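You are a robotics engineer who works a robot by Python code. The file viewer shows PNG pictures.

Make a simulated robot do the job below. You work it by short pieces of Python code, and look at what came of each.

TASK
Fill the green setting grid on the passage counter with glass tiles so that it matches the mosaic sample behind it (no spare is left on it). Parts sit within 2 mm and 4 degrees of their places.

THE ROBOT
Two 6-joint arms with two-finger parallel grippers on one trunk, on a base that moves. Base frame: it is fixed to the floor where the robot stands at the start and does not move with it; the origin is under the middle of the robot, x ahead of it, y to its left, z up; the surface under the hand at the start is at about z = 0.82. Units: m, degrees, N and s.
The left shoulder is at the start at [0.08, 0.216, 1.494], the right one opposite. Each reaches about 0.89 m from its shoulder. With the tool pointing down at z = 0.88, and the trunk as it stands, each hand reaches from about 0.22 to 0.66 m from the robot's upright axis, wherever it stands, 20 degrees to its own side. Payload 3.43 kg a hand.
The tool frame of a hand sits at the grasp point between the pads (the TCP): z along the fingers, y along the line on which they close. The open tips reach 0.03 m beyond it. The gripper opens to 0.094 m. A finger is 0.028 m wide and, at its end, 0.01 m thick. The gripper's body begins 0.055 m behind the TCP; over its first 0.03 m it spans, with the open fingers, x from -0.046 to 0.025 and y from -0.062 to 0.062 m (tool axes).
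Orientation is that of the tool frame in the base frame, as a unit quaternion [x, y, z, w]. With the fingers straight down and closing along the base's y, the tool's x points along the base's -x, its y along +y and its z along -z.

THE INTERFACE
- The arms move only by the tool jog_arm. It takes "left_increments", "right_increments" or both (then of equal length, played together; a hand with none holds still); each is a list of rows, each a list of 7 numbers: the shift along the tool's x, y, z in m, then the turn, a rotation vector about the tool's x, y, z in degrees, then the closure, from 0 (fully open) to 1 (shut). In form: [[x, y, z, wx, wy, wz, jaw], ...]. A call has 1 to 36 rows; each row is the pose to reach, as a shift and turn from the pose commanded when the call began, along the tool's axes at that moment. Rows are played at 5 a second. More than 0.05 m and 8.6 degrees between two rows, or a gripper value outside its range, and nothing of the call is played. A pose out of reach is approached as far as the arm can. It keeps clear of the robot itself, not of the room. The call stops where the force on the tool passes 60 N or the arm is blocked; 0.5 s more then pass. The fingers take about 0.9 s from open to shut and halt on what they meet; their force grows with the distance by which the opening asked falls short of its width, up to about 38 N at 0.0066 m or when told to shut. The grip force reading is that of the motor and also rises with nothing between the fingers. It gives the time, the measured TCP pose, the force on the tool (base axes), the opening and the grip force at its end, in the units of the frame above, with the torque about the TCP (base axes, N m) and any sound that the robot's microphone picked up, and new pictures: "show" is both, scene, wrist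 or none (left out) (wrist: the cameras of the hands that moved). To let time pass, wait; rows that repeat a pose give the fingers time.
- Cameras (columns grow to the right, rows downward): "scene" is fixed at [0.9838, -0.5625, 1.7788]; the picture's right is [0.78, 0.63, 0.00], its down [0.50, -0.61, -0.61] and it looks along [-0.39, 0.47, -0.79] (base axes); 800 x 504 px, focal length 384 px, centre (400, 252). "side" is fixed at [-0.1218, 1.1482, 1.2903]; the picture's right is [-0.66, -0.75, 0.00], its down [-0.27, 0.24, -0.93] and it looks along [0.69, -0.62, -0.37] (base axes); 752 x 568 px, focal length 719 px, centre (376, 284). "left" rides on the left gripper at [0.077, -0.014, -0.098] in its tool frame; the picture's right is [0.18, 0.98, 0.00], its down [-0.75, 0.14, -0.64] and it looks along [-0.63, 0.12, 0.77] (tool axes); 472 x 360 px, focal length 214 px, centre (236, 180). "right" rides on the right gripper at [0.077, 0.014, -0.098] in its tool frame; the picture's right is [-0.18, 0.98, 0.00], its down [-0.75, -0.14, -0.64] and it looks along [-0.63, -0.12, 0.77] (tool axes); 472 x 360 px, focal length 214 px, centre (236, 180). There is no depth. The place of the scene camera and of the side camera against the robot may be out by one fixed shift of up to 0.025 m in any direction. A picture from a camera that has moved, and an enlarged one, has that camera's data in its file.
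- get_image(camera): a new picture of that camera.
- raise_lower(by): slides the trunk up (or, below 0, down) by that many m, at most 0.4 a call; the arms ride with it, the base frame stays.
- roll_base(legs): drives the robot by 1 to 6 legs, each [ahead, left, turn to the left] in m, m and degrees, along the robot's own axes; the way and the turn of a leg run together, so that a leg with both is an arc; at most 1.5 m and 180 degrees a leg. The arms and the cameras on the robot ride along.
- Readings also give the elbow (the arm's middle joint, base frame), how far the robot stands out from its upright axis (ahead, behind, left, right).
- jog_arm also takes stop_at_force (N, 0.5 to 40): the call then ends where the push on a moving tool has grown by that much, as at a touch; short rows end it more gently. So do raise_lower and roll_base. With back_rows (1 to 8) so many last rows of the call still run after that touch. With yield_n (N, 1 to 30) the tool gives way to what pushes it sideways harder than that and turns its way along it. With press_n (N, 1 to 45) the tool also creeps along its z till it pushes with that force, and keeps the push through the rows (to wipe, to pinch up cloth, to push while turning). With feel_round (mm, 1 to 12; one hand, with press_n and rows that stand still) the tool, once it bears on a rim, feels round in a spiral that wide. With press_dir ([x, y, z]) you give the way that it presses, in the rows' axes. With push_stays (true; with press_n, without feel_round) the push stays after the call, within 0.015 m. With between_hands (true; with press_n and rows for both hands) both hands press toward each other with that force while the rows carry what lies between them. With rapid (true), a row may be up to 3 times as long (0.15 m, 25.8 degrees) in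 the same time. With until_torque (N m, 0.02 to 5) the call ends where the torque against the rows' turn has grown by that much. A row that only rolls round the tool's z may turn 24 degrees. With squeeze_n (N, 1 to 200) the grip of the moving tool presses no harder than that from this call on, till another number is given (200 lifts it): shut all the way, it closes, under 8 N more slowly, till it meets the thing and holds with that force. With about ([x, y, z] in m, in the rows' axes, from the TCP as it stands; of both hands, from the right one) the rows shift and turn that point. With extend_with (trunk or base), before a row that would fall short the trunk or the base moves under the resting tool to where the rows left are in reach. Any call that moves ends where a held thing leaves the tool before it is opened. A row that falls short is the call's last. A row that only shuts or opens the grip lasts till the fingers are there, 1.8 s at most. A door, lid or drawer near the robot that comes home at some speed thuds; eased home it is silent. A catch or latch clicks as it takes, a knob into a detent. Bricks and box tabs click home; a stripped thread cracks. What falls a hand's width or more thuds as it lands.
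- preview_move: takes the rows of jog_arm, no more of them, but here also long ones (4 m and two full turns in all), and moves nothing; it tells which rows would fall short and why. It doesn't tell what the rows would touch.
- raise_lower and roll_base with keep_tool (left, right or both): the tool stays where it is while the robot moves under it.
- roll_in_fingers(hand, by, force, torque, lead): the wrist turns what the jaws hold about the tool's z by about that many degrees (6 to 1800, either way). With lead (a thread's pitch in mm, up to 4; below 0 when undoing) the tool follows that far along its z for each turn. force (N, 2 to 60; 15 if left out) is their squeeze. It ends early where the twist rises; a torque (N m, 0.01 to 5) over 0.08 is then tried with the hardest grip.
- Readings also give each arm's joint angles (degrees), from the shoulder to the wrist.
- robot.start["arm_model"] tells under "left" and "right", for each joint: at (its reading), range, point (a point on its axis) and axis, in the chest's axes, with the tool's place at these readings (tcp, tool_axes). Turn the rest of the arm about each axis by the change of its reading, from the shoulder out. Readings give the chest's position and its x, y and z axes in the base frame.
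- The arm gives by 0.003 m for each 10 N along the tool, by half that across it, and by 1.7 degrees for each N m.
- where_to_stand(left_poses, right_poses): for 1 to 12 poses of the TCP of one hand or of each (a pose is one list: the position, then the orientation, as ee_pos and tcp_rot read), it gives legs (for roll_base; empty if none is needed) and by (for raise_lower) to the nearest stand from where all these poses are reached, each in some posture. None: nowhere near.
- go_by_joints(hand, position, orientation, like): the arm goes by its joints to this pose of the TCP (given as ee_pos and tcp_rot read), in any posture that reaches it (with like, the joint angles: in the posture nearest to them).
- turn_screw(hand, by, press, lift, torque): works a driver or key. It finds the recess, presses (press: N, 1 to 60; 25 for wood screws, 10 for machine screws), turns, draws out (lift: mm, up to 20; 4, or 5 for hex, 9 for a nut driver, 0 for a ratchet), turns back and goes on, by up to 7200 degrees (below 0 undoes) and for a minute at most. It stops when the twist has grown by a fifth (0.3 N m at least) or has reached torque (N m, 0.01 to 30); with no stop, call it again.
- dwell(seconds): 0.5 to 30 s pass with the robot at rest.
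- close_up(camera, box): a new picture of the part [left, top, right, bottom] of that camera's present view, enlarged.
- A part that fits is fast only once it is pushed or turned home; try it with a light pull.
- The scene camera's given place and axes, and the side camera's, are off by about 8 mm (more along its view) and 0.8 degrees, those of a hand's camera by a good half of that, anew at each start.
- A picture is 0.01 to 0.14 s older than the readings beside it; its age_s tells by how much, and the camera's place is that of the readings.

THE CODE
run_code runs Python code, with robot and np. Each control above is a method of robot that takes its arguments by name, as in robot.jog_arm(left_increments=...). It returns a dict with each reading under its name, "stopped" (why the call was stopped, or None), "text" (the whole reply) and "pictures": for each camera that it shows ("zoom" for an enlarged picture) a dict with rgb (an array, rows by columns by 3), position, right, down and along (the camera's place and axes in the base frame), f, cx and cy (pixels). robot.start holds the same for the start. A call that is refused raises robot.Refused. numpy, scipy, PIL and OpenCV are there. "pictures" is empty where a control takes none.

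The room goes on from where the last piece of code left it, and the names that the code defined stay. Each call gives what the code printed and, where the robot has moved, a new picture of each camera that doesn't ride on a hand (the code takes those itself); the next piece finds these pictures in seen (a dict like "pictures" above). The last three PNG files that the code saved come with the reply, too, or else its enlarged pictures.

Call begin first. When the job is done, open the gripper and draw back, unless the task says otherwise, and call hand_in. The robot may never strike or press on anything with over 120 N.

Request:
begin()

```text
The code runs in /workdir/runs/start0.
time: 0.0
left_ee_pos: [0.5073, 0.2326, 1.0352]
left_tcp_rot: [0.001, 1.0, -0.001, 0.0]
left_force: [0.2, -0.3, 0.4]
left_torque: [0.0, 0.02, 0.01]
left_width: 0.0941
left_gripper_force: 0.1
left_joint angles: [2.4, 13.5, 0.0, 99.4, 0.0, -112.9, -2.4]
left_elbow: [0.201, 0.2212, 1.1514]
right_ee_pos: [0.4805, -0.1402, 1.0347]
right_tcp_rot: [0.0, 1.0, 0.0, 0.0]
right_force: [0.5, 0.1, 0.5]
right_torque: [0.01, 0.02, 0.0]
right_width: 0.0939
right_gripper_force: 0.0
right_joint angles: [-10.6, 10.5, 0.0, 103.6, 0.0, -114.0, 10.6]
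right_elbow: [0.1774, -0.1953, 1.1455]
trunk travel left (down, up): [-0.826, 0.014]
robot x, y, heading: [-0.0005, -0.0005, -0.1]
stands out: [0.553, 0.332, 0.305, 0.304]
chest position: [0.0012, 0.0001, 1.493]
chest axes: [[1.0, 0.0, -0.0002], [0.0, 1.0, 0.0], [0.0002, 0.0, 1.0]]
at 0 s; pictures: scene, side
```

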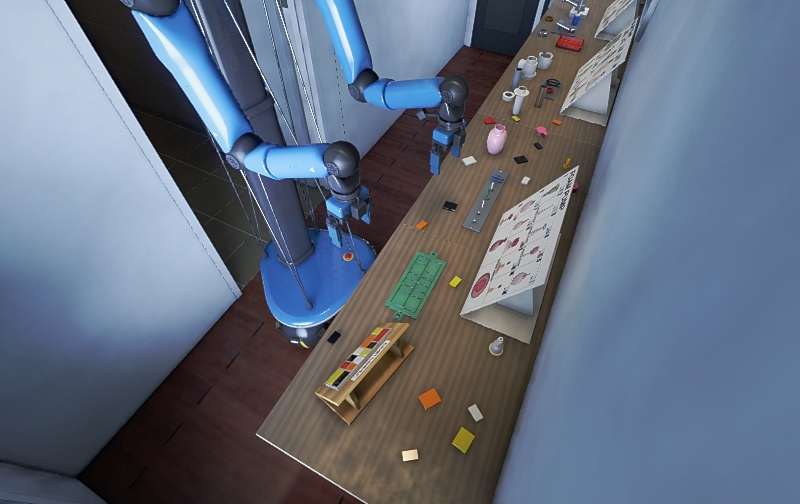

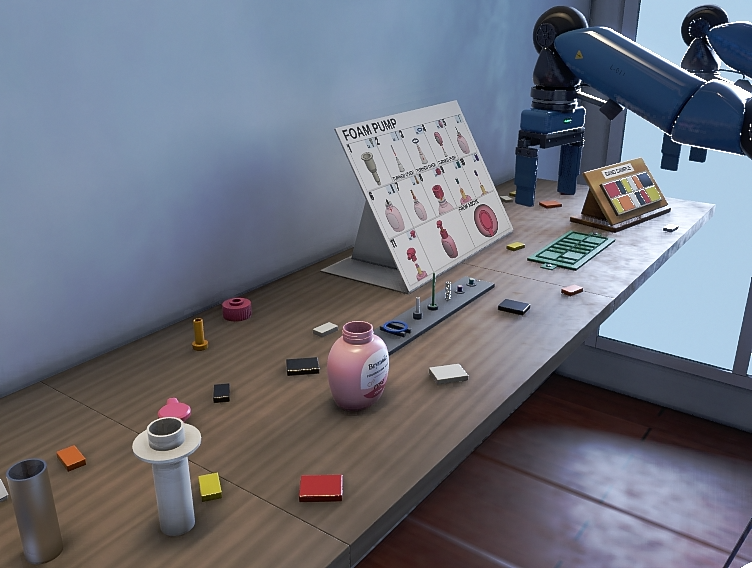

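```python
from PIL import Image
def save(p,name):
    Image.fromarray(np.asarray(p['rgb']).astype(np.uint8)).save(name)
print(robot.start.keys())
r=robot.close_up(camera='scene',box=[300,230,480,430]); save(r['pictures']['zoom'],'a.png'); print(r['text'])
r=robot.close_up(camera='side',box=[510,140,690,280]); save(r['pictures']['zoom'],'b.png')
r=robot.get_image(camera='right'); save(r['pictures']['right'],'c.png')
print({k:v for k,v in r['pictures']['right'].items() if k!='rgb'})
print(robot.start['arm_model'])
```

```text
dict_keys(['stopped', 'text', 'time', 'left_ee_pos', 'left_tcp_rot', 'left_force', 'left_torque', 'left_width', 'left_gripper_force', 'left_joint angles', 'left_elbow', 'right_ee_pos', 'right_tcp_rot', 'right_force', 'right_torque', 'right_width', 'right_gripper_force', 'right_joint angles', 'right_elbow', 'trunk travel left (down, up)', 'robot x, y, heading', 'stands out', 'chest position', 'chest axes', 'pictures', 'arm_model'])
2.52 times; it has an f, cx and cy of its own
{'position': array([ 0.4039, -0.1278,  1.1318]), 'right': array([ 0.1843,  0.9828, -0.0012]), 'down': array([ 0.7531, -0.1405,  0.6429]), 'along': array([ 0.6317, -0.1194, -0.766 ]), 'f': 213.9, 'cx': 236.0, 'cy': 180.0, 'age_s': 0.018}
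{'left': {'at': [2.4, 13.49, 0.0, 99.42, 0.0, -112.91, -2.4], 'range': [[-107.0, 107.0], [-66.0, 124.0], [0.0, 0.0], [2.0, 147.0], [-164.0, 164.0], [-115.0, 115.0], [-172.0, 172.0]], 'point': [[0.0796, 0.2156, 0.1021], [0.0797, 0.2156, 0.0002], [0.105, 0.2167, -0.1055], [0.2002, 0.2207, -0.3435], [0.3081, 0.2252, -0.3381], [0.5068, 0.2335, -0.254], [0.5068, 0.2335, -0.324]], 'axis': [[-0.0002, 0.0, 1.0], [0.0419, -0.9991, 0.0], [0.0, 0.0, 0.0], [0.0419, -0.9991, 0.0], [-0.9202, -0.0386, -0.3895], [0.0419, -0.9991, -0.0001], [-0.0002, -0.0001, 1.0]], 'slides': [False, False, False, False, False, False, False], 'tcp': [0.5068, 0.2335, -0.459], 'tool_axes': [[-1.0, 0.0, -0.0002], [0.0, 1.0, 0.0001], [0.0002, 0.0001, -1.0]]}, 'right': {'at': [-10.6, 10.45, 0.0, 103.58, -0.01, -114.01, 10.59], 'range': [[-107.0, 107.0], [-66.0, 124.0], [0.0, 0.0], [2.0, 147.0], [-164.0, 164.0], [-115.0, 115.0], [-172.0, 172.0]], 'point': [[0.0796, -0.2157, 0.1021], [0.0797, -0.2157, 0.0002], [0.0991, -0.212, -0.1067], [0.1801, -0.1969, -0.3495], [0.2862, -0.177, -0.3419], [0.48, -0.1407, -0.2539], [0.4801, -0.1407, -0.3239]], 'axis': [[0.0002, 0.0, -1.0], [0.1839, -0.9829, 0.0], [0.0, 0.0, 0.0], [0.1839, -0.9829, 0.0], [0.8977, 0.168, 0.4074], [0.1839, -0.9829, 0.0002], [0.0005, -0.0001, -1.0]], 'slides': [False, False, False, False, False, False, False], 'tcp': [0.4801, -0.1408, -0.4589], 'tool_axes': [[-1.0, -0.0001, -0.0005], [-0.0001, 1.0, -0.0001], [0.0005, -0.0001, -1.0]]}}
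at 0 s; pictures: a.png, b.png, c.png
```

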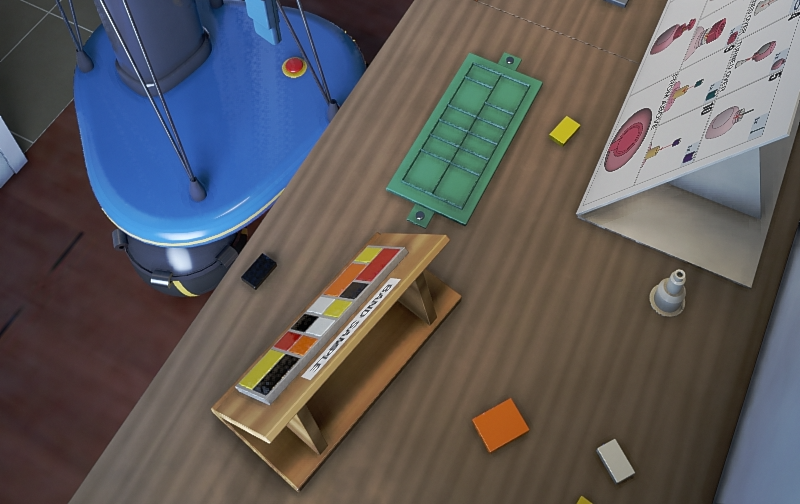

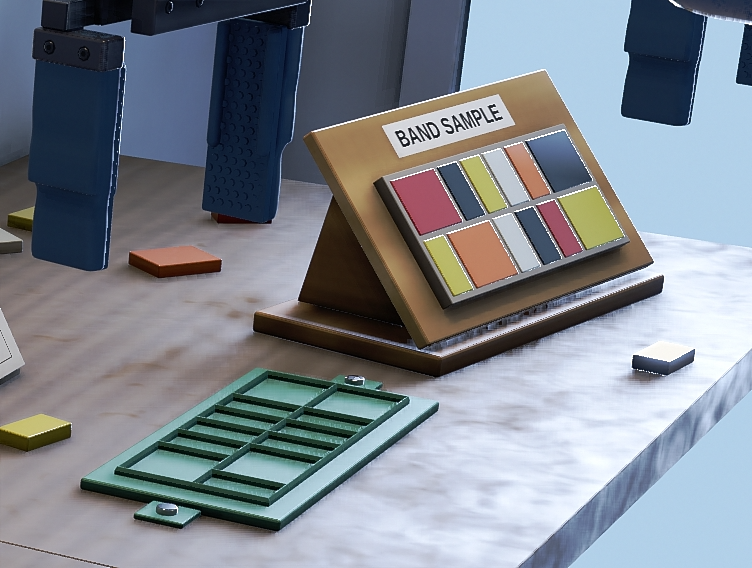

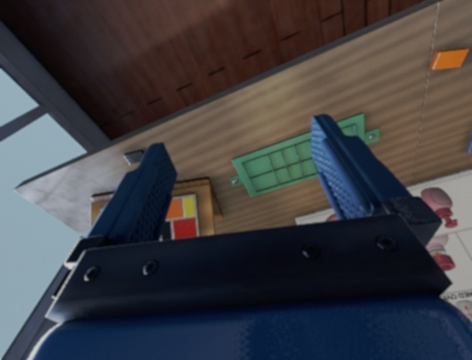

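```python
def cu(cam,box,name):
    r=robot.close_up(camera=cam,box=box); p=r['pictures']['zoom']; save(p,name); return p
z1=cu('side',[580,155,680,230],'a.png')
z2=cu('scene',[365,240,485,325],'b.png')
z3=cu('scene',[390,330,550,480],'c.png')
```

```text
at 0 s; pictures: a.png, b.png, c.png
```

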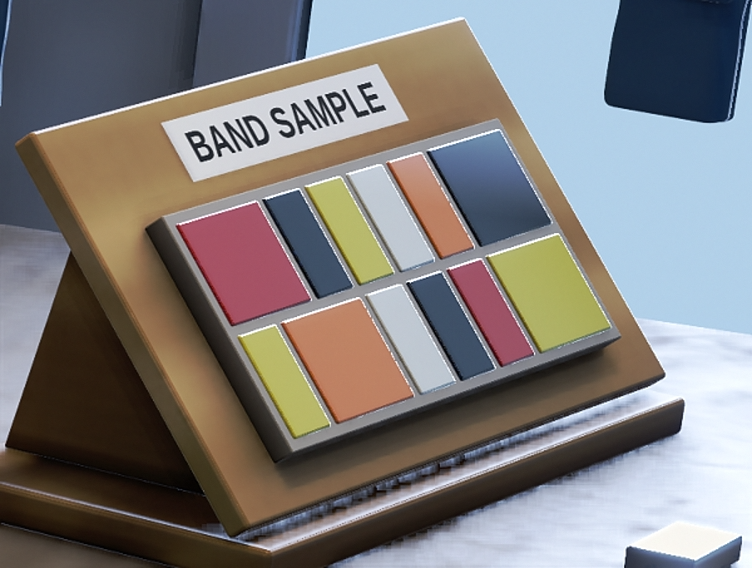

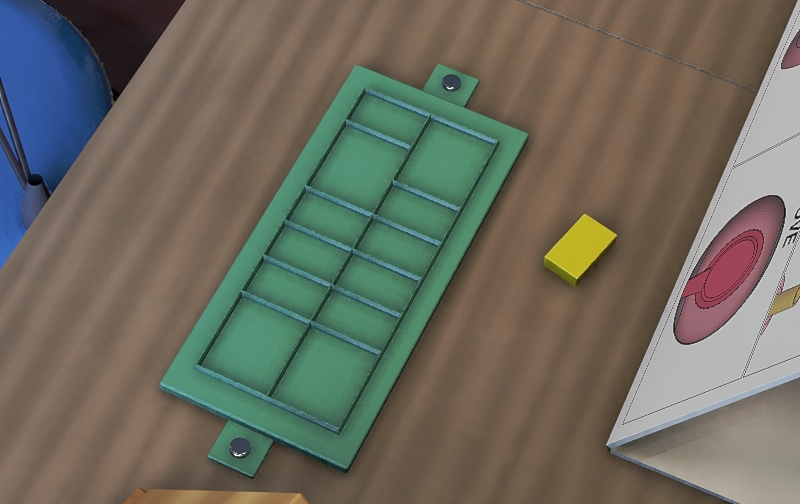

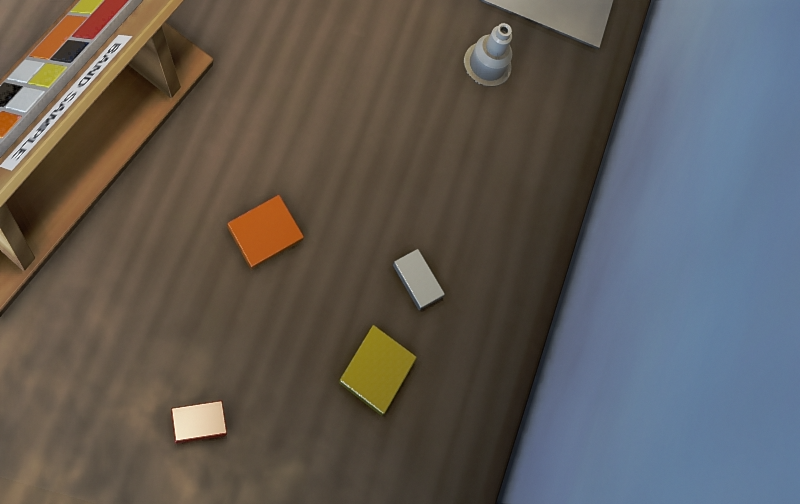

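```python
z4=cu('scene',[400,140,590,250],'a.png')
z5=cu('scene',[460,70,620,175],'b.png')
z6=cu('scene',[490,0,650,100],'c.png')
```

```text
at 0 s; pictures: a.png, b.png, c.png
```

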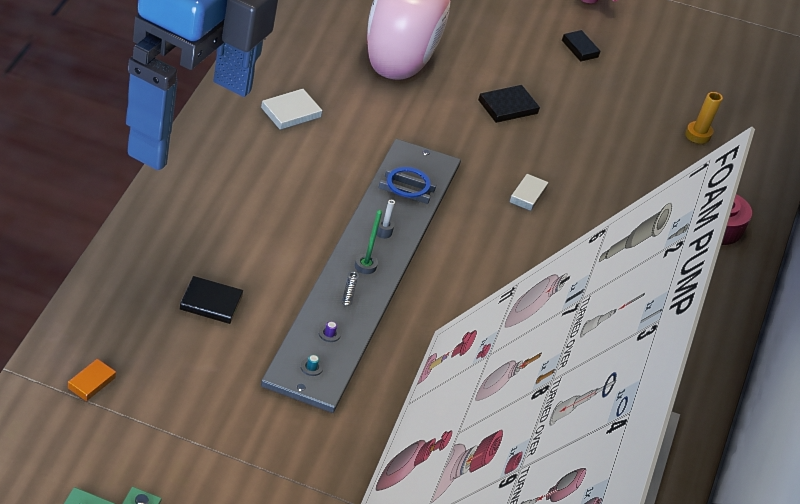

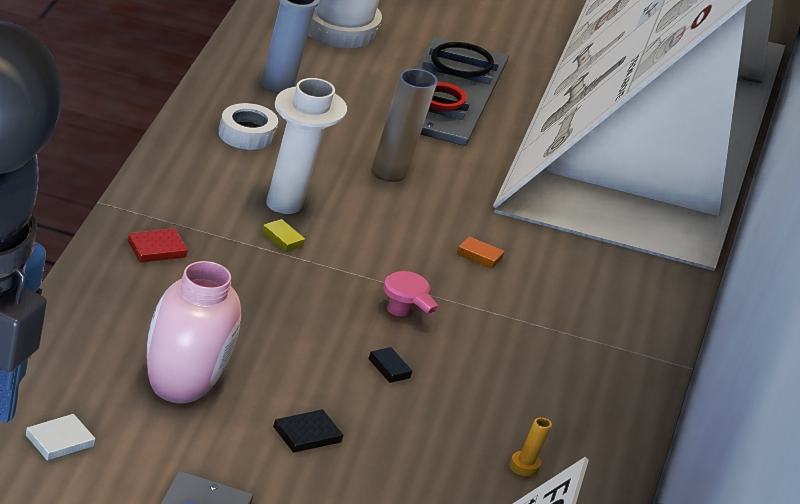

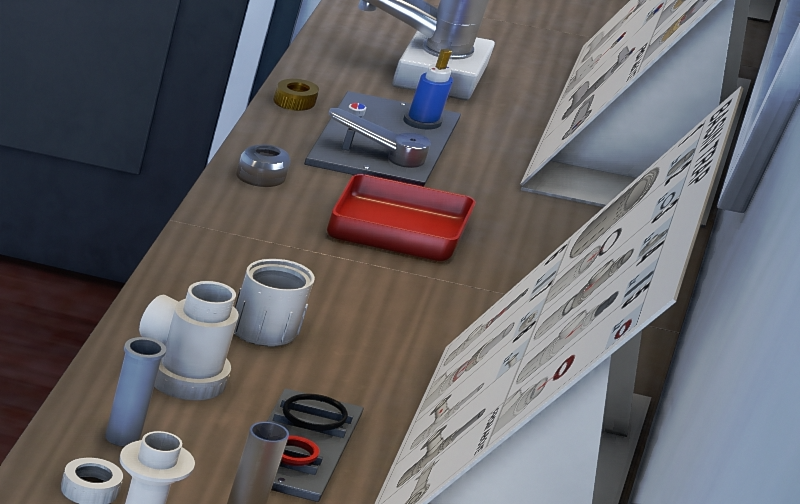

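```python
z4=cu('side',[180,440,360,540],'a.png')
z5=cu('side',[200,310,350,420],'b.png')
z6=cu('side',[420,270,600,400],'c.png')
```

```text
at 0 s; pictures: a.png, b.png, c.png
```

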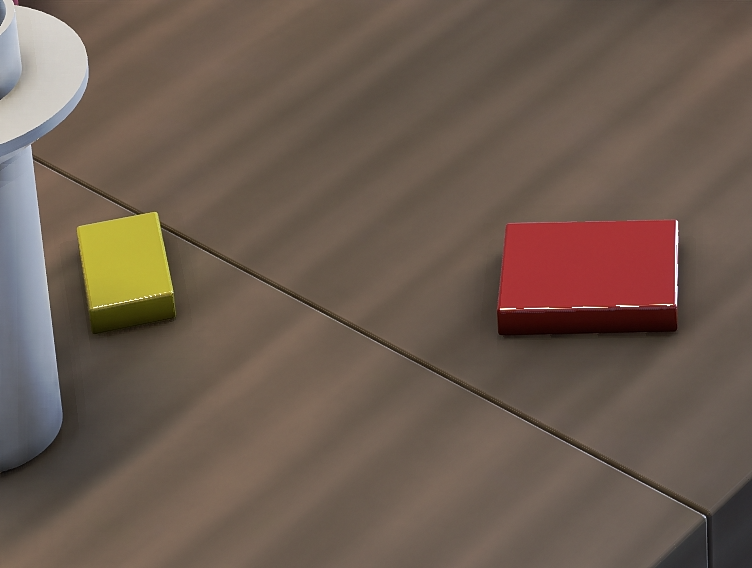

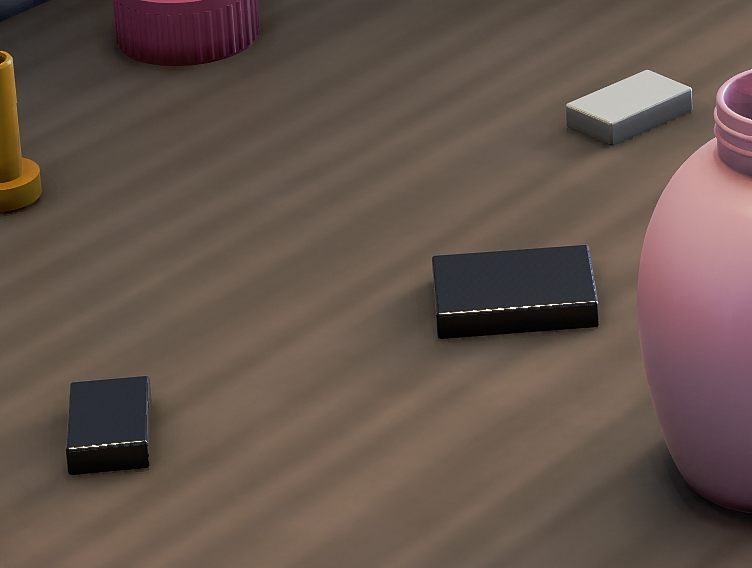

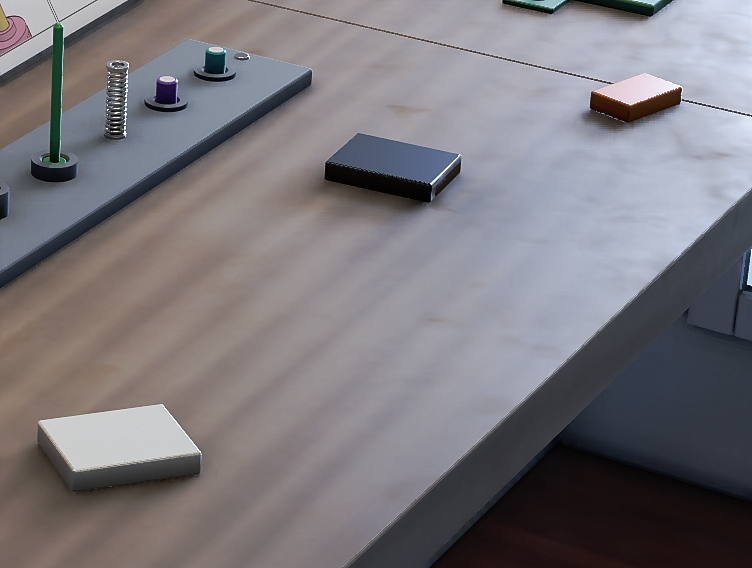

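```python
z4=cu('scene',[470,105,570,170],'a.png')
z5=cu('scene',[400,380,500,470],'b.png')
z6=cu('side',[480,170,580,260],'c.png')
```

```text
at 0 s; pictures: a.png, b.png, c.png
```

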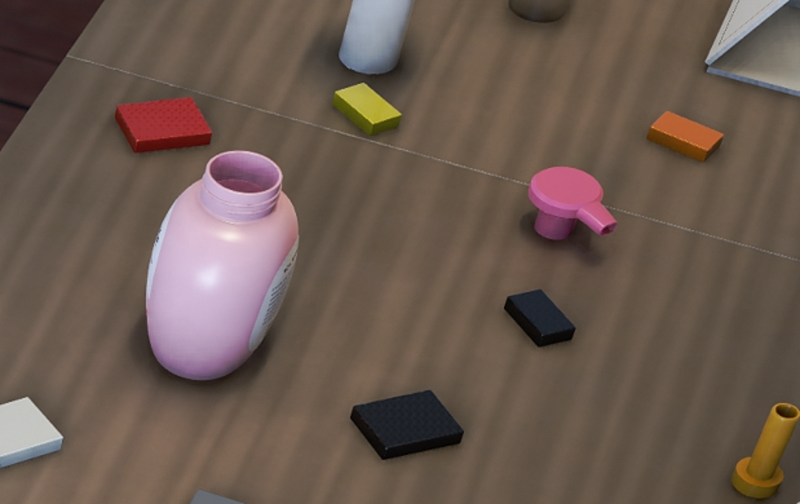

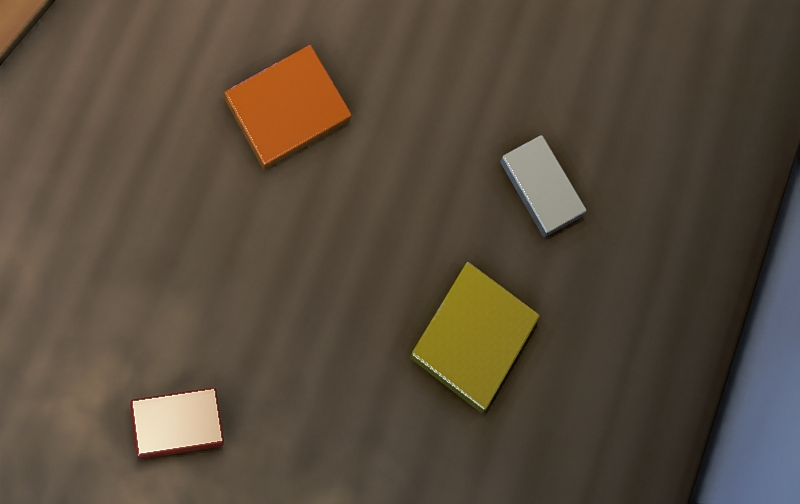

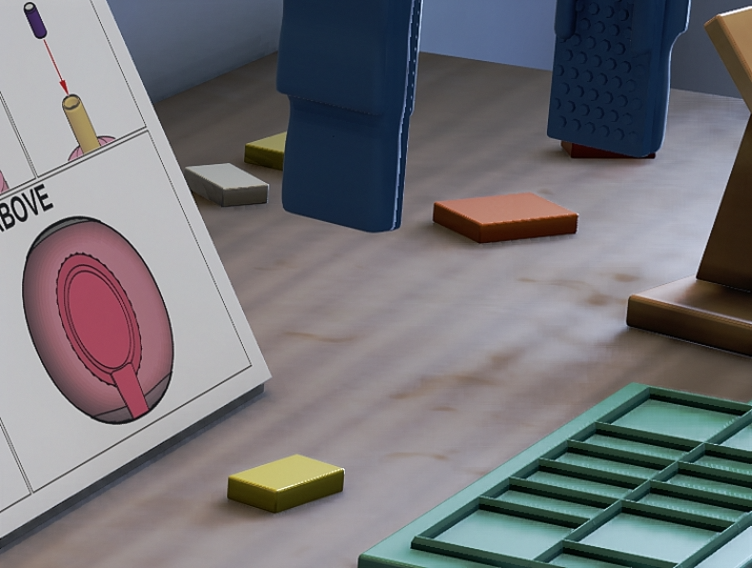

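```python
def ray(p,u,v):
    d=np.array(p['along'])+np.array(p['right'])*(u-p['cx'])/p['f']+np.array(p['down'])*(v-p['cy'])/p['f']
    return np.array(p['position'],float),d/np.linalg.norm(d)
def bp(p,u,v,z):
    o,d=ray(p,u,v); return o+d*(z-o[2])/d[2]
def proj(p,X):
    X=np.asarray(X,float)-np.array(p['position'])
    a=X@np.array(p['along'])
    return np.stack([p['cx']+p['f']*(X@np.array(p['right']))/a,p['cy']+p['f']*(X@np.array(p['down']))/a],-1)
def tri(obs):
    A=np.zeros((3,3));b=np.zeros(3)
    for p,u,v in obs:
        o,d=ray(p,u,v);M=np.eye(3)-np.outer(d,d);A+=M;b+=M@o
    X=np.linalg.solve(A,b)
    return X,[np.linalg.norm(np.cross(X-ray(p,u,v)[0],ray(p,u,v)[1])) for p,u,v in obs]
np.set_printoptions(precision=4,suppress=True,linewidth=160)
S=robot.start['pictures']['scene']; D=robot.start['pictures']['side']
print({k:v for k,v in S.items() if k!='rgb'});print({k:v for k,v in D.items() if k!='rgb'})
print('grid')
for uv in [(366,89),(498,141),(339,431),(197,364),(357,66),(528,133),(347,469),(160,385),(451,82),(239,447)]:
    print(uv,bp(z2,*uv,0.826))
names={'k_s1':(334,337),'o_b':(429,398),'w_s1':(475,412),'y_b':(463,439),'r_s':(409,455),'y_s1':(455,281),'o_s1':(421,225),'k_b1':(450,206),'w_b':(469,160),'k_b2':(521,159),'w_s2':(526,180),'k_s2':(538,146),'r_b':(489,120),'y_s2':(516,118),'o_s2':(557,122)}
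for k,uv in names.items(): print(k,bp(S,*uv,0.828))
for nm,pts in {'o_b':[(225,93),(310,45),(351,115),(264,165)],'w':[(502,157),(541,136),(585,209),(546,232)],'y':[(468,262),(539,316),(483,409),(412,354)],'r':[(132,401),(215,389),(222,441),(138,454)]}.items():
    P=np.array([bp(z5,*q,0.828) for q in pts]); print(nm,np.linalg.norm(P-np.roll(P,1,0),axis=1))
print(tri([(S,455,281),(D,515.5,245)]),tri([(S,489,119.5),(D,321,485)]),tri([(S,450,205.5),(D,514,304)]),tri([(S,429,398),(D,550,203)]))
print('edges',[bp(S,*q,0.82) for q in [(257,434),(400,222),(480,108),(530,20),(490,503),(590,190),(362,503)]])
```

```text
{'position': array([ 0.9838, -0.5625,  1.7788]), 'right': array([0.7752, 0.6318, 0.    ]), 'down': array([ 0.5003, -0.6139, -0.6106]), 'along': array([-0.3858,  0.4734, -0.7919]), 'f': 384.4, 'cx': 400.0, 'cy': 252.0, 'age_s': 0.022}
{'position': array([-0.1218,  1.1482,  1.2903]), 'right': array([-0.6646, -0.7472,  0.    ]), 'down': array([-0.2749,  0.2445, -0.9298]), 'along': array([ 0.6948, -0.6179, -0.3679]), 'f': 718.6, 'cx': 376.0, 'cy': 284.0, 'age_s': 0.029}
grid
(366, 89) [0.5735 0.0358 0.826 ]
(498, 141) [0.6468 0.0521 0.826 ]
(339, 431) [ 0.6865 -0.1327  0.826 ]
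(197, 364) [ 0.6114 -0.1472  0.826 ]
(357, 66) [0.5605 0.0449 0.826 ]
(528, 133) [0.6558 0.066  0.826 ]
(347, 469) [ 0.7016 -0.1461  0.826 ]
(160, 385) [ 0.6051 -0.1672  0.826 ]
(451, 82) [0.6054 0.0677 0.826 ]
(239, 447) [ 0.6554 -0.169   0.826 ]
k_s1 [ 0.565  -0.3274  0.828 ]
o_b [ 0.8563 -0.2951  0.828 ]
w_s1 [ 0.9599 -0.2524  0.828 ]
y_b [ 0.9704 -0.3195  0.828 ]
r_s [ 0.8955 -0.4226  0.828 ]
y_s1 [0.7147 0.0247 0.828 ]
o_s1 [0.5032 0.137  0.828 ]
k_b1 [0.5277 0.2695 0.828 ]
w_b [0.4443 0.5178 0.828 ]
k_b2 [0.5959 0.649  0.828 ]
w_s2 [0.6675 0.5538 0.828 ]
k_s2 [0.6095 0.7634 0.828 ]
r_b [0.3663 0.7937 0.828 ]
y_s2 [0.4481 0.8793 0.828 ]
o_s2 [0.5966 0.9627 0.828 ]
o_b [0.0337 0.0431 0.0339 0.0434]
w [0.0336 0.0196 0.0331 0.0197]
y [0.0433 0.0338 0.0431 0.0332]
r [0.0189 0.0335 0.0187 0.0335]
(array([0.7169, 0.0241, 0.8308]), [np.float64(0.001802222516734186), np.float64(0.0018022225167339224)]) (array([0.3668, 0.7895, 0.8324]), [np.float64(0.0009276306307424786), np.float64(0.0009276306307426737)]) (array([0.5289, 0.269 , 0.8317]), [np.float64(0.001026055950660936), np.float64(0.001026055950660958)]) (array([ 0.8597, -0.2941,  0.8316]), [np.float64(0.0035835095274791757), np.float64(0.003583509527479413)])
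edges [array([ 0.5959, -0.6089,  0.82  ]), array([0.4365, 0.1091, 0.82  ]), array([0.2826, 0.8589, 0.82  ]), array([0.02  , 1.8325, 0.82  ]), array([ 1.0824, -0.385 ,  0.82  ]), array([0.8686, 0.6608, 0.82  ]), array([ 0.8745, -0.5544,  0.82  ])]
at 0 s; pictures: none, as the robot has not moved
```

```python
import time
from scipy.spatial.transform import Rotation as Rot
n=np.array([np.cos(np.radians(12)),np.sin(np.radians(12)),0]); t_=np.array([-n[1],n[0],0])
for q in [(240,295),(80,475),(235,285),(350,192),(465,45),(400,120),(262,262),(300,345),(375,255),(310,230),(120,503)]:
    P=bp(S,*q,0); print(q,P,P@n,P@t_)
for k,uv in names.items():
    P=bp(S,*uv,0.83); print(k,round(P@n,3),round(P@t_,3))
z=cu('scene',[200,170,420,370],'a.png')
r=robot.close_up(camera='right',box=[215,95,395,215]); save(r['pictures']['zoom'],'b.png'); print(r['text'])
r=robot.get_image(camera='left'); save(r['pictures']['left'],'c.png')
```

```text
(240, 295) [-0.3655 -0.2694  0.    ] -0.4135109789543022 -0.18749806195525223
(80, 475) [-0.1661 -1.1968  0.    ] -0.41127138934410823 -1.1361121637617797
(235, 285) [-0.4395 -0.2475  0.    ] -0.4813985792405989 -0.15073281286658022
(350, 192) [-0.4583  0.6812  0.    ] -0.3066176388444447 0.7615885273132827
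(465, 45) [-1.0295  2.9361  0.    ] -0.3965161125471386 3.0859694115167216
(400, 120) [-0.7198  1.5279  0.    ] -0.38637226254325097 1.6441385655951553
(262, 262) [-0.4499 -0.0547  0.    ] -0.4514661642380988 0.04006674466561254
(300, 345) [ 0.1008 -0.2586  0.    ] 0.0448394202952799 -0.27393739366229347
(375, 255) [0.0185 0.3921 0.    ] 0.09964177282109876 0.37964668169384674
(310, 230) [-0.4166  0.2849  0.    ] -0.3482651236576041 0.3653063128977117
(120, 503) [ 0.0518 -1.1417  0.    ] -0.1866564140352691 -1.1275142534810174
k_s1 0.485 -0.438
o_b 0.776 -0.467
w_s1 0.886 -0.447
y_b 0.883 -0.515
r_s 0.788 -0.6
y_s1 0.705 -0.126
o_s1 0.521 0.028
k_b1 0.573 0.152
w_b 0.543 0.412
k_b2 0.718 0.508
w_s2 0.768 0.401
k_s2 0.755 0.617
r_b 0.524 0.697
y_s2 0.622 0.764
o_s2 0.784 0.814
2.62 times; it has an f, cx and cy of its own
at 0 s; pictures: a.png, b.png, c.png
```

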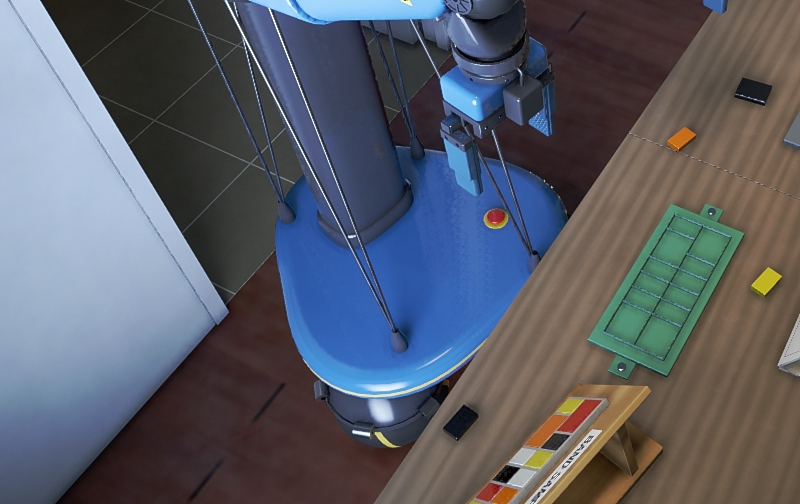

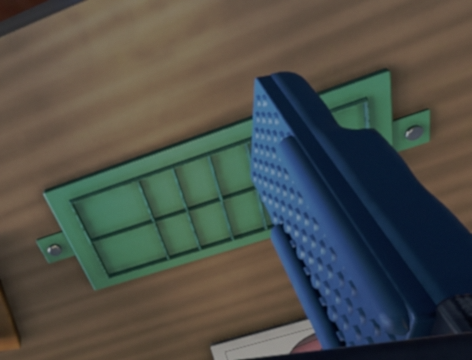

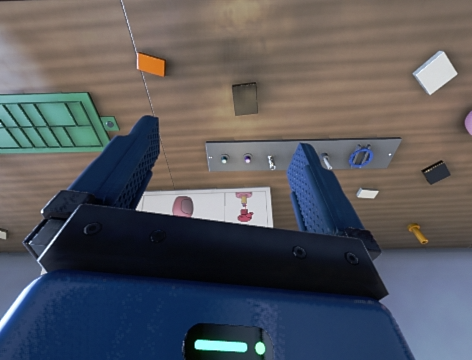

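```python
def brief(r):
    ks=['time','stopped','left_ee_pos','left_tcp_rot','left_force','left_width','right_ee_pos','right_tcp_rot','right_force','right_width','robot x, y, heading','stands out']
    print({k:r.get(k) for k in ks})
tgt=0.12*n-0.24*t_
print(tgt)
r=robot.roll_base(legs=[[0.06,0,0],[0,0,12],[0.12-0.06*n[0],-0.24-0.06*t_[0],0]])
print(r['text'])
```

```text
[ 0.1673 -0.2098  0.    ]
time: 3.6
left_ee_pos: [0.6114, 0.1231, 1.0347]
left_tcp_rot: [-0.103, 0.995, -0.002, 0.001]
left_force: [-0.2, -0.1, -0.1]
left_torque: [-0.03, -0.02, 0.0]
left_width: 0.0941
left_gripper_force: 0.0
left_joint angles: [2.4, 13.5, 0.0, 99.4, 0.0, -112.9, -2.4]
left_elbow: [0.3176, 0.0432, 1.149]
right_ee_pos: [0.6647, -0.2489, 1.036]
right_tcp_rot: [-0.103, 0.995, -0.001, 0.001]
right_force: [1.2, 0.6, -1.1]
right_torque: [0.02, -0.01, 0.0]
right_width: 0.0939
right_gripper_force: 0.0
right_joint angles: [-10.6, 10.5, 0.0, 103.5, 0.0, -114.0, 10.6]
right_elbow: [0.384, -0.3696, 1.1427]
trunk travel left (down, up): [-0.826, 0.014]
robot x, y, heading: [0.1658, -0.2126, 12.2]
stands out: [0.552, 0.41, 0.367, 0.339]
chest position: [0.1634, -0.2082, 1.4935]
chest axes: [[0.9785, 0.2063, 0.0009], [-0.2062, 0.9785, -0.0036], [-0.0016, 0.0033, 1.0]]
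at 4 s; pictures: scene, side
```

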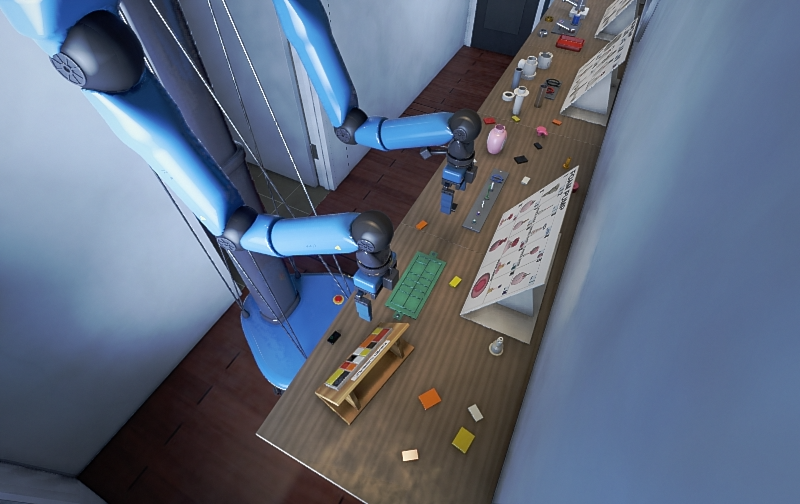

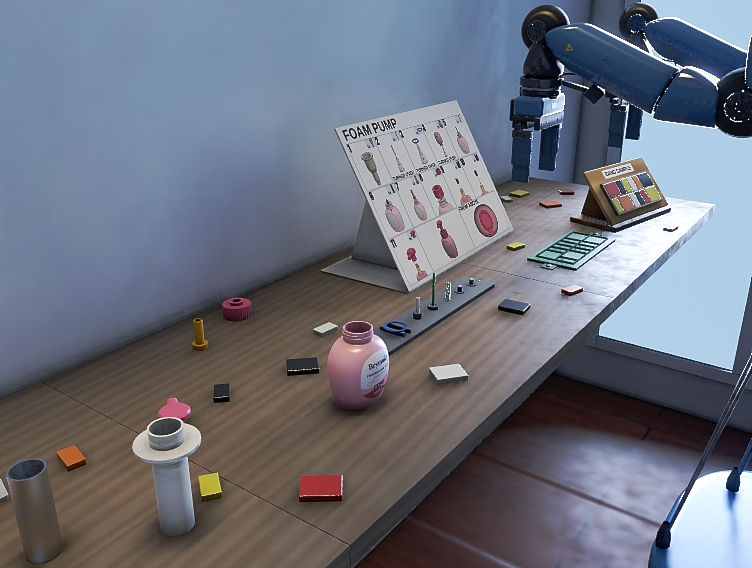

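```python
st={}
jaw={'left':0.0,'right':0.0}
def upd(r):
    for k,v in r.items():
        if k not in('pictures','text'): st[k]=v
    return r
upd(robot.dwell(seconds=1.0)); print(st['chest position'],st['chest axes'],st['robot x, y, heading'],st['right_ee_pos'],st['left_ee_pos'])
def W(N,T,z): return N*n+T*t_+np.array([0,0,z])
def NT(P): P=np.asarray(P); return np.stack([P@n,P@t_,P[...,2]],-1)
def Rdown(yaw): return Rot.from_euler('z',yaw,degrees=True)*Rot.from_quat([0,1,0,0])
def pose(h): return np.array(st[h+'_ee_pos'],float),Rot.from_quat(st[h+'_tcp_rot'])
def yaw_of(R): y=R.apply([0,1,0]); return np.degrees(np.arctan2(-y[0],y[1]))
def mkrows(dp,rv,j,step=0.03,astep=7,hold=0):
    k=int(max(1,np.ceil(np.linalg.norm(dp)/step),np.ceil(np.linalg.norm(rv)/astep)))
    rows=[[*map(float,dp*(i/k)),*map(float,rv*(i/k)),float(j)] for i in range(1,k+1)]
    return rows+[rows[-1]]*hold
def delta(h,P,R):
    p0,R0=pose(h)
    if R is None: R=R0
    return R0.inv().apply(np.asarray(P)-p0),np.degrees((R0.inv()*R).as_rotvec())
def jog(h,rows,**kw):
    r=upd(robot.jog_arm(**{h+'_increments':rows},**kw))
    if r['stopped']: print('STOPPED:',r['stopped'])
    return r
def goto(h,P,R=None,j=None,step=0.03,astep=7,hold=1,**kw):
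    if j is not None: jaw[h]=j
    dp,rv=delta(h,P,R)
    rows=mkrows(dp,rv,jaw[h],step,astep,hold)
    assert len(rows)<=36,len(rows)
    return jog(h,rows,**kw)
def rel(h,d,dyaw=0,j=None,step=0.03,hold=1,**kw):
    p0,R0=pose(h)
    return goto(h,p0+np.asarray(d,float),Rot.from_euler('z',dyaw,degrees=True)*R0,j,step,hold=hold,**kw)
def prev(h,P,R):
    dp,rv=delta(h,P,R); rows=mkrows(dp,rv,jaw[h],0.04,8)
    return robot.preview_move(**{h+'_increments':rows})['text']
def show(h):
    p,R=pose(h); z=R.apply([0,0,1])
    print(h,'NT',NT(p),'yaw %.2f'%yaw_of(R),'zaxis',z,'w',st[h+'_width'],'gf',st[h+'_gripper_force'],'F',st[h+'_force'],'q',st[h+'_joint angles'])
show('left');show('right')
print(prev('right',W(0.60,-0.178,0.95),Rdown(12)))
print(prev('right',W(0.886,-0.447,0.86),Rdown(12)))
r=robot.get_image(camera='right'); print(r.keys()); save(r['pictures']['right'],'a.png')
r=robot.get_image(camera='left'); save(r['pictures']['left'],'b.png')
```

```text
[0.1681, -0.2159, 1.4934] [[0.9786, 0.2056, -0.0005], [-0.2056, 0.9786, 0.0009], [0.0007, -0.0008, 1.0]] [0.1698, -0.2103, 12.0] [0.6661, -0.2538, 1.034] [0.6158, 0.1187, 1.0336]
left NT [ 0.627  -0.0119  1.0336] yaw 11.82 zaxis [ 0.  0. -1.] w 0.0941 gf 0.0 F [-0.5, 1.5, -0.1] q [2.4, 13.5, 0.0, 99.4, 0.0, -112.9, -2.4]
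right NT [ 0.5988 -0.3867  1.034 ] yaw 11.93 zaxis [ 0.0002 -0.002  -1.    ] w 0.0939 gf 0.0 F [-0.1, -0.2, -0.9] q [-10.6, 10.5, 0.0, 103.5, 0.0, -114.0, 10.6]
every row is in reach
right hand would fall short: row 6, 7, 8, 9 (row 6: the arm is stretched; short by 0.018 m and 0.0 degrees; no clear posture reaches the last pose from here; it does with the base 0.1 m ahead and 0.0 to the left and the trunk moved by -0.3; with extend_with the robot looks for a place from which the rows are in reach)
dict_keys(['stopped', 'text', 'taken', 'pictures'])
at 5 s; pictures: scene, side, a.png, b.png
```

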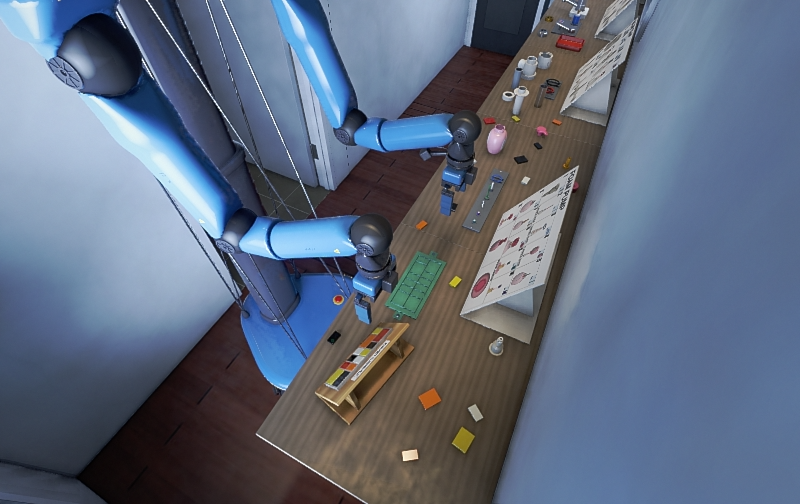

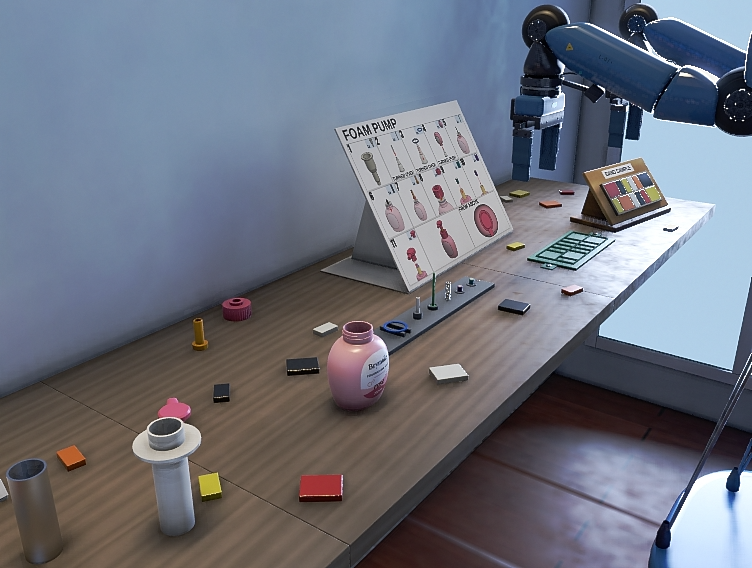

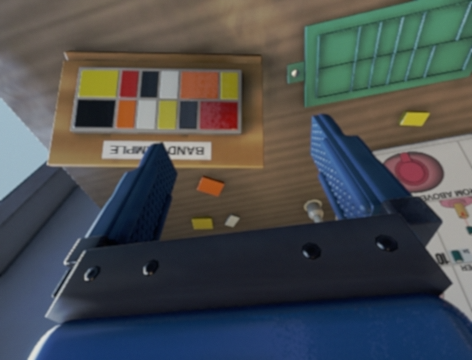

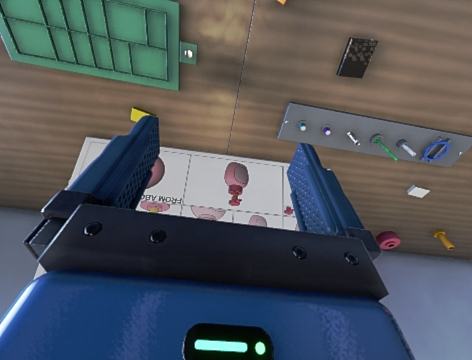

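```python
import cv2
r=upd(robot.raise_lower(by=-0.15,keep_tool='both')); print(r['stopped']); show('left');show('right')
goto('right',W(0.60,-0.46,1.03),Rdown(12))
goto('left',W(0.63,-0.16,1.0),Rdown(12))
goto('left',W(0.64,-0.175,0.95),Rdown(12),hold=3)
show('left');show('right')
def pic(cam,box=None):
    if box is None: p=robot.get_image(camera=cam)['pictures'][cam]
    else: p=robot.close_up(camera=cam,box=[float(b) for b in box])['pictures']['zoom']
    p=dict(p); p['cam']=cam
    if cam in('left','right'):
        p['tp'],p['tR']=pose(cam)
    return p
p=pic('left'); save(p,'a.png')
r=robot.close_up(camera='left',box=[110,0,360,190]); print(r['text']); q=r['pictures']['zoom']; save(q,'b.png'); print({k:v for k,v in q.items() if k!='rgb'},q['rgb'].shape)
tp,tR=pose('left'); print(tR.inv().apply(p['position']-tp),tR.inv().apply([p['right'],p['down'],p['along']]))
```

```text
None
left NT [ 0.6268 -0.0115  1.0357] yaw 11.82 zaxis [ 0.  0. -1.] w 0.0941 gf 0.0 F [-0.2, -0.6, -0.2] q [2.4, 13.7, 0.0, 100.0, 0.0, -113.7, -2.4]
right NT [ 0.5996 -0.3856  1.0345] yaw 11.93 zaxis [ 0.0002 -0.002  -1.    ] w 0.0939 gf 0.1 F [0.0, 0.2, -0.8] q [-10.6, 10.7, 0.0, 104.1, 0.0, -114.8, 10.6]
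left NT [ 0.6394 -0.1753  0.9487] yaw 12.40 zaxis [ 0.  0. -1.] w 0.0941 gf 0.0 F [0.5, 0.0, -0.1] q [-18.3, 17.7, 0.0, 78.7, 0.0, -96.3, 18.8]
right NT [ 0.5988 -0.4599  1.0312] yaw 11.93 zaxis [ 0.0002 -0.002  -1.    ] w 0.0939 gf 0.1 F [-0.8, -0.7, 0.1] q [-0.1, 9.5, 0.0, 105.1, 0.0, -114.6, 0.1]
1.89 times; it has an f, cx and cy of its own
{'position': array([ 0.5916, -0.0691,  1.0448]), 'right': array([-0.3895,  0.921 ,  0.0002]), 'down': array([0.7066, 0.2987, 0.6415]), 'along': array([ 0.5907,  0.2501, -0.7671]), 'f': 403.9, 'cx': 237.9, 'cy': 339.8, 'age_s': 0.029} (360, 472, 3)
[ 0.0752 -0.0148 -0.0961] [[ 0.1826  0.9832 -0.0002]
 [-0.7543  0.14   -0.6415]
 [-0.6306  0.1174  0.7671]]
at 10 s; pictures: scene, side, a.png, b.png
```

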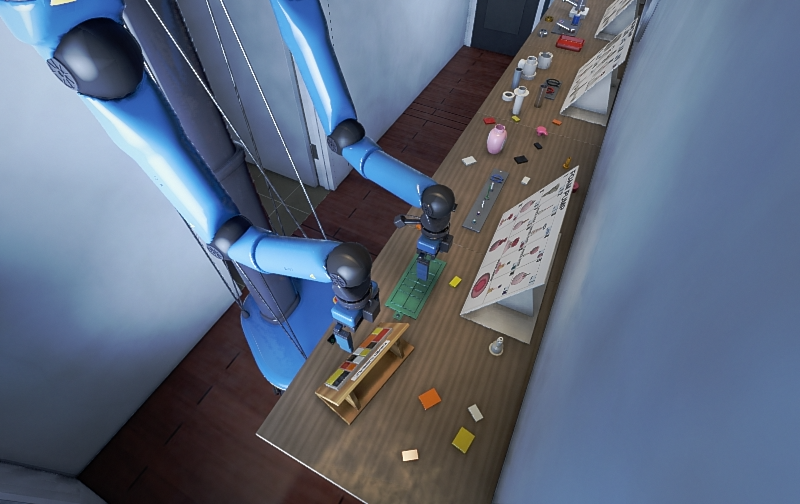

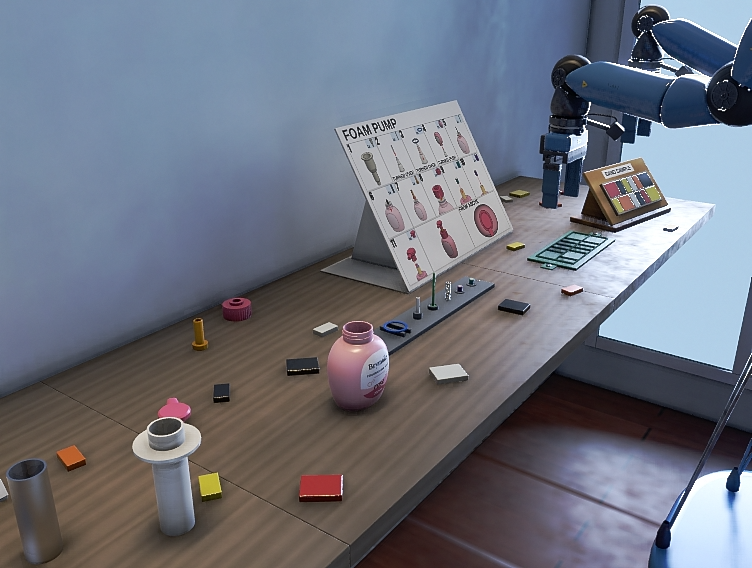

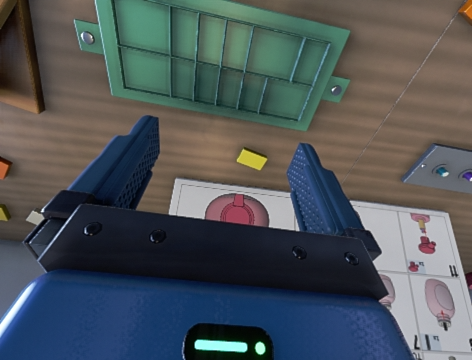

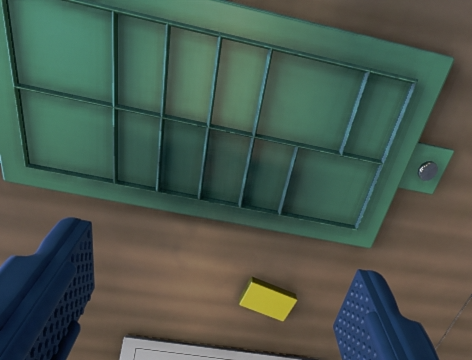

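```python
print(st['trunk travel left (down, up)'],st['chest position'])
for i in range(3):
    r=upd(robot.dwell(seconds=0.5)); p=pic('left'); tp,tR=pose('left')
    print(tp,st['left_tcp_rot'],p['position'],tR.inv().apply(p['position']-tp),st['left_force'])
for i in range(4):
    jog('left',[[0,0,-0.005*(-1)**i,0,0,0,0]]*3); p=pic('left'); tp,tR=pose('left')
    print(tp,st['left_tcp_rot'],p['position'],tR.inv().apply(p['position']-tp),st['left_force'])
q=pic('left',[215,10,295,70]); save(q,'a.png')
q=pic('left',[270,50,350,130]); save(q,'b.png')
q=pic('side',[540,228,620,272]); save(q,'c.png')
```

```text
[-0.82, 0.02] [0.1661, -0.213, 1.49]
[ 0.6622 -0.0385  0.9486] [-0.108, 0.994, 0.0, 0.0] [ 0.5919 -0.069   1.0447] [ 0.0752 -0.0147 -0.0961] [-0.2, 0.3, -0.1]
[ 0.6623 -0.0385  0.9485] [-0.108, 0.994, 0.0, 0.0] [ 0.592  -0.0691  1.0446] [ 0.0752 -0.0148 -0.0961] [-0.4, 0.2, -0.2]
[ 0.6623 -0.0385  0.9486] [-0.108, 0.994, 0.0, 0.0] [ 0.5919 -0.069   1.0447] [ 0.0753 -0.0147 -0.0961] [-0.4, 0.6, -0.8]
[ 0.663 -0.038  0.953] [-0.108, 0.994, 0.0, 0.0] [ 0.5893 -0.0671  1.0524] [ 0.0782 -0.0126 -0.0994] [-0.3, 0.8, -0.7]
[ 0.6631 -0.0378  0.9491] [-0.108, 0.994, 0.0, 0.0] [ 0.5919 -0.0699  1.0471] [ 0.0764 -0.0161 -0.098 ] [0.2, 0.1, 0.4]
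[ 0.6623 -0.0388  0.9551] [-0.108, 0.994, 0.0, 0.0] [ 0.5909 -0.0693  1.0508] [ 0.0763 -0.0145 -0.0957] [-0.6, -0.2, -1.2]
[ 0.6621 -0.0382  0.9498] [-0.108, 0.994, 0.0, 0.0] [ 0.5905 -0.0691  1.0473] [ 0.0766 -0.0148 -0.0975] [-0.2, 1.0, 0.0]
at 15 s; pictures: scene, side, a.png, b.png, c.png
```

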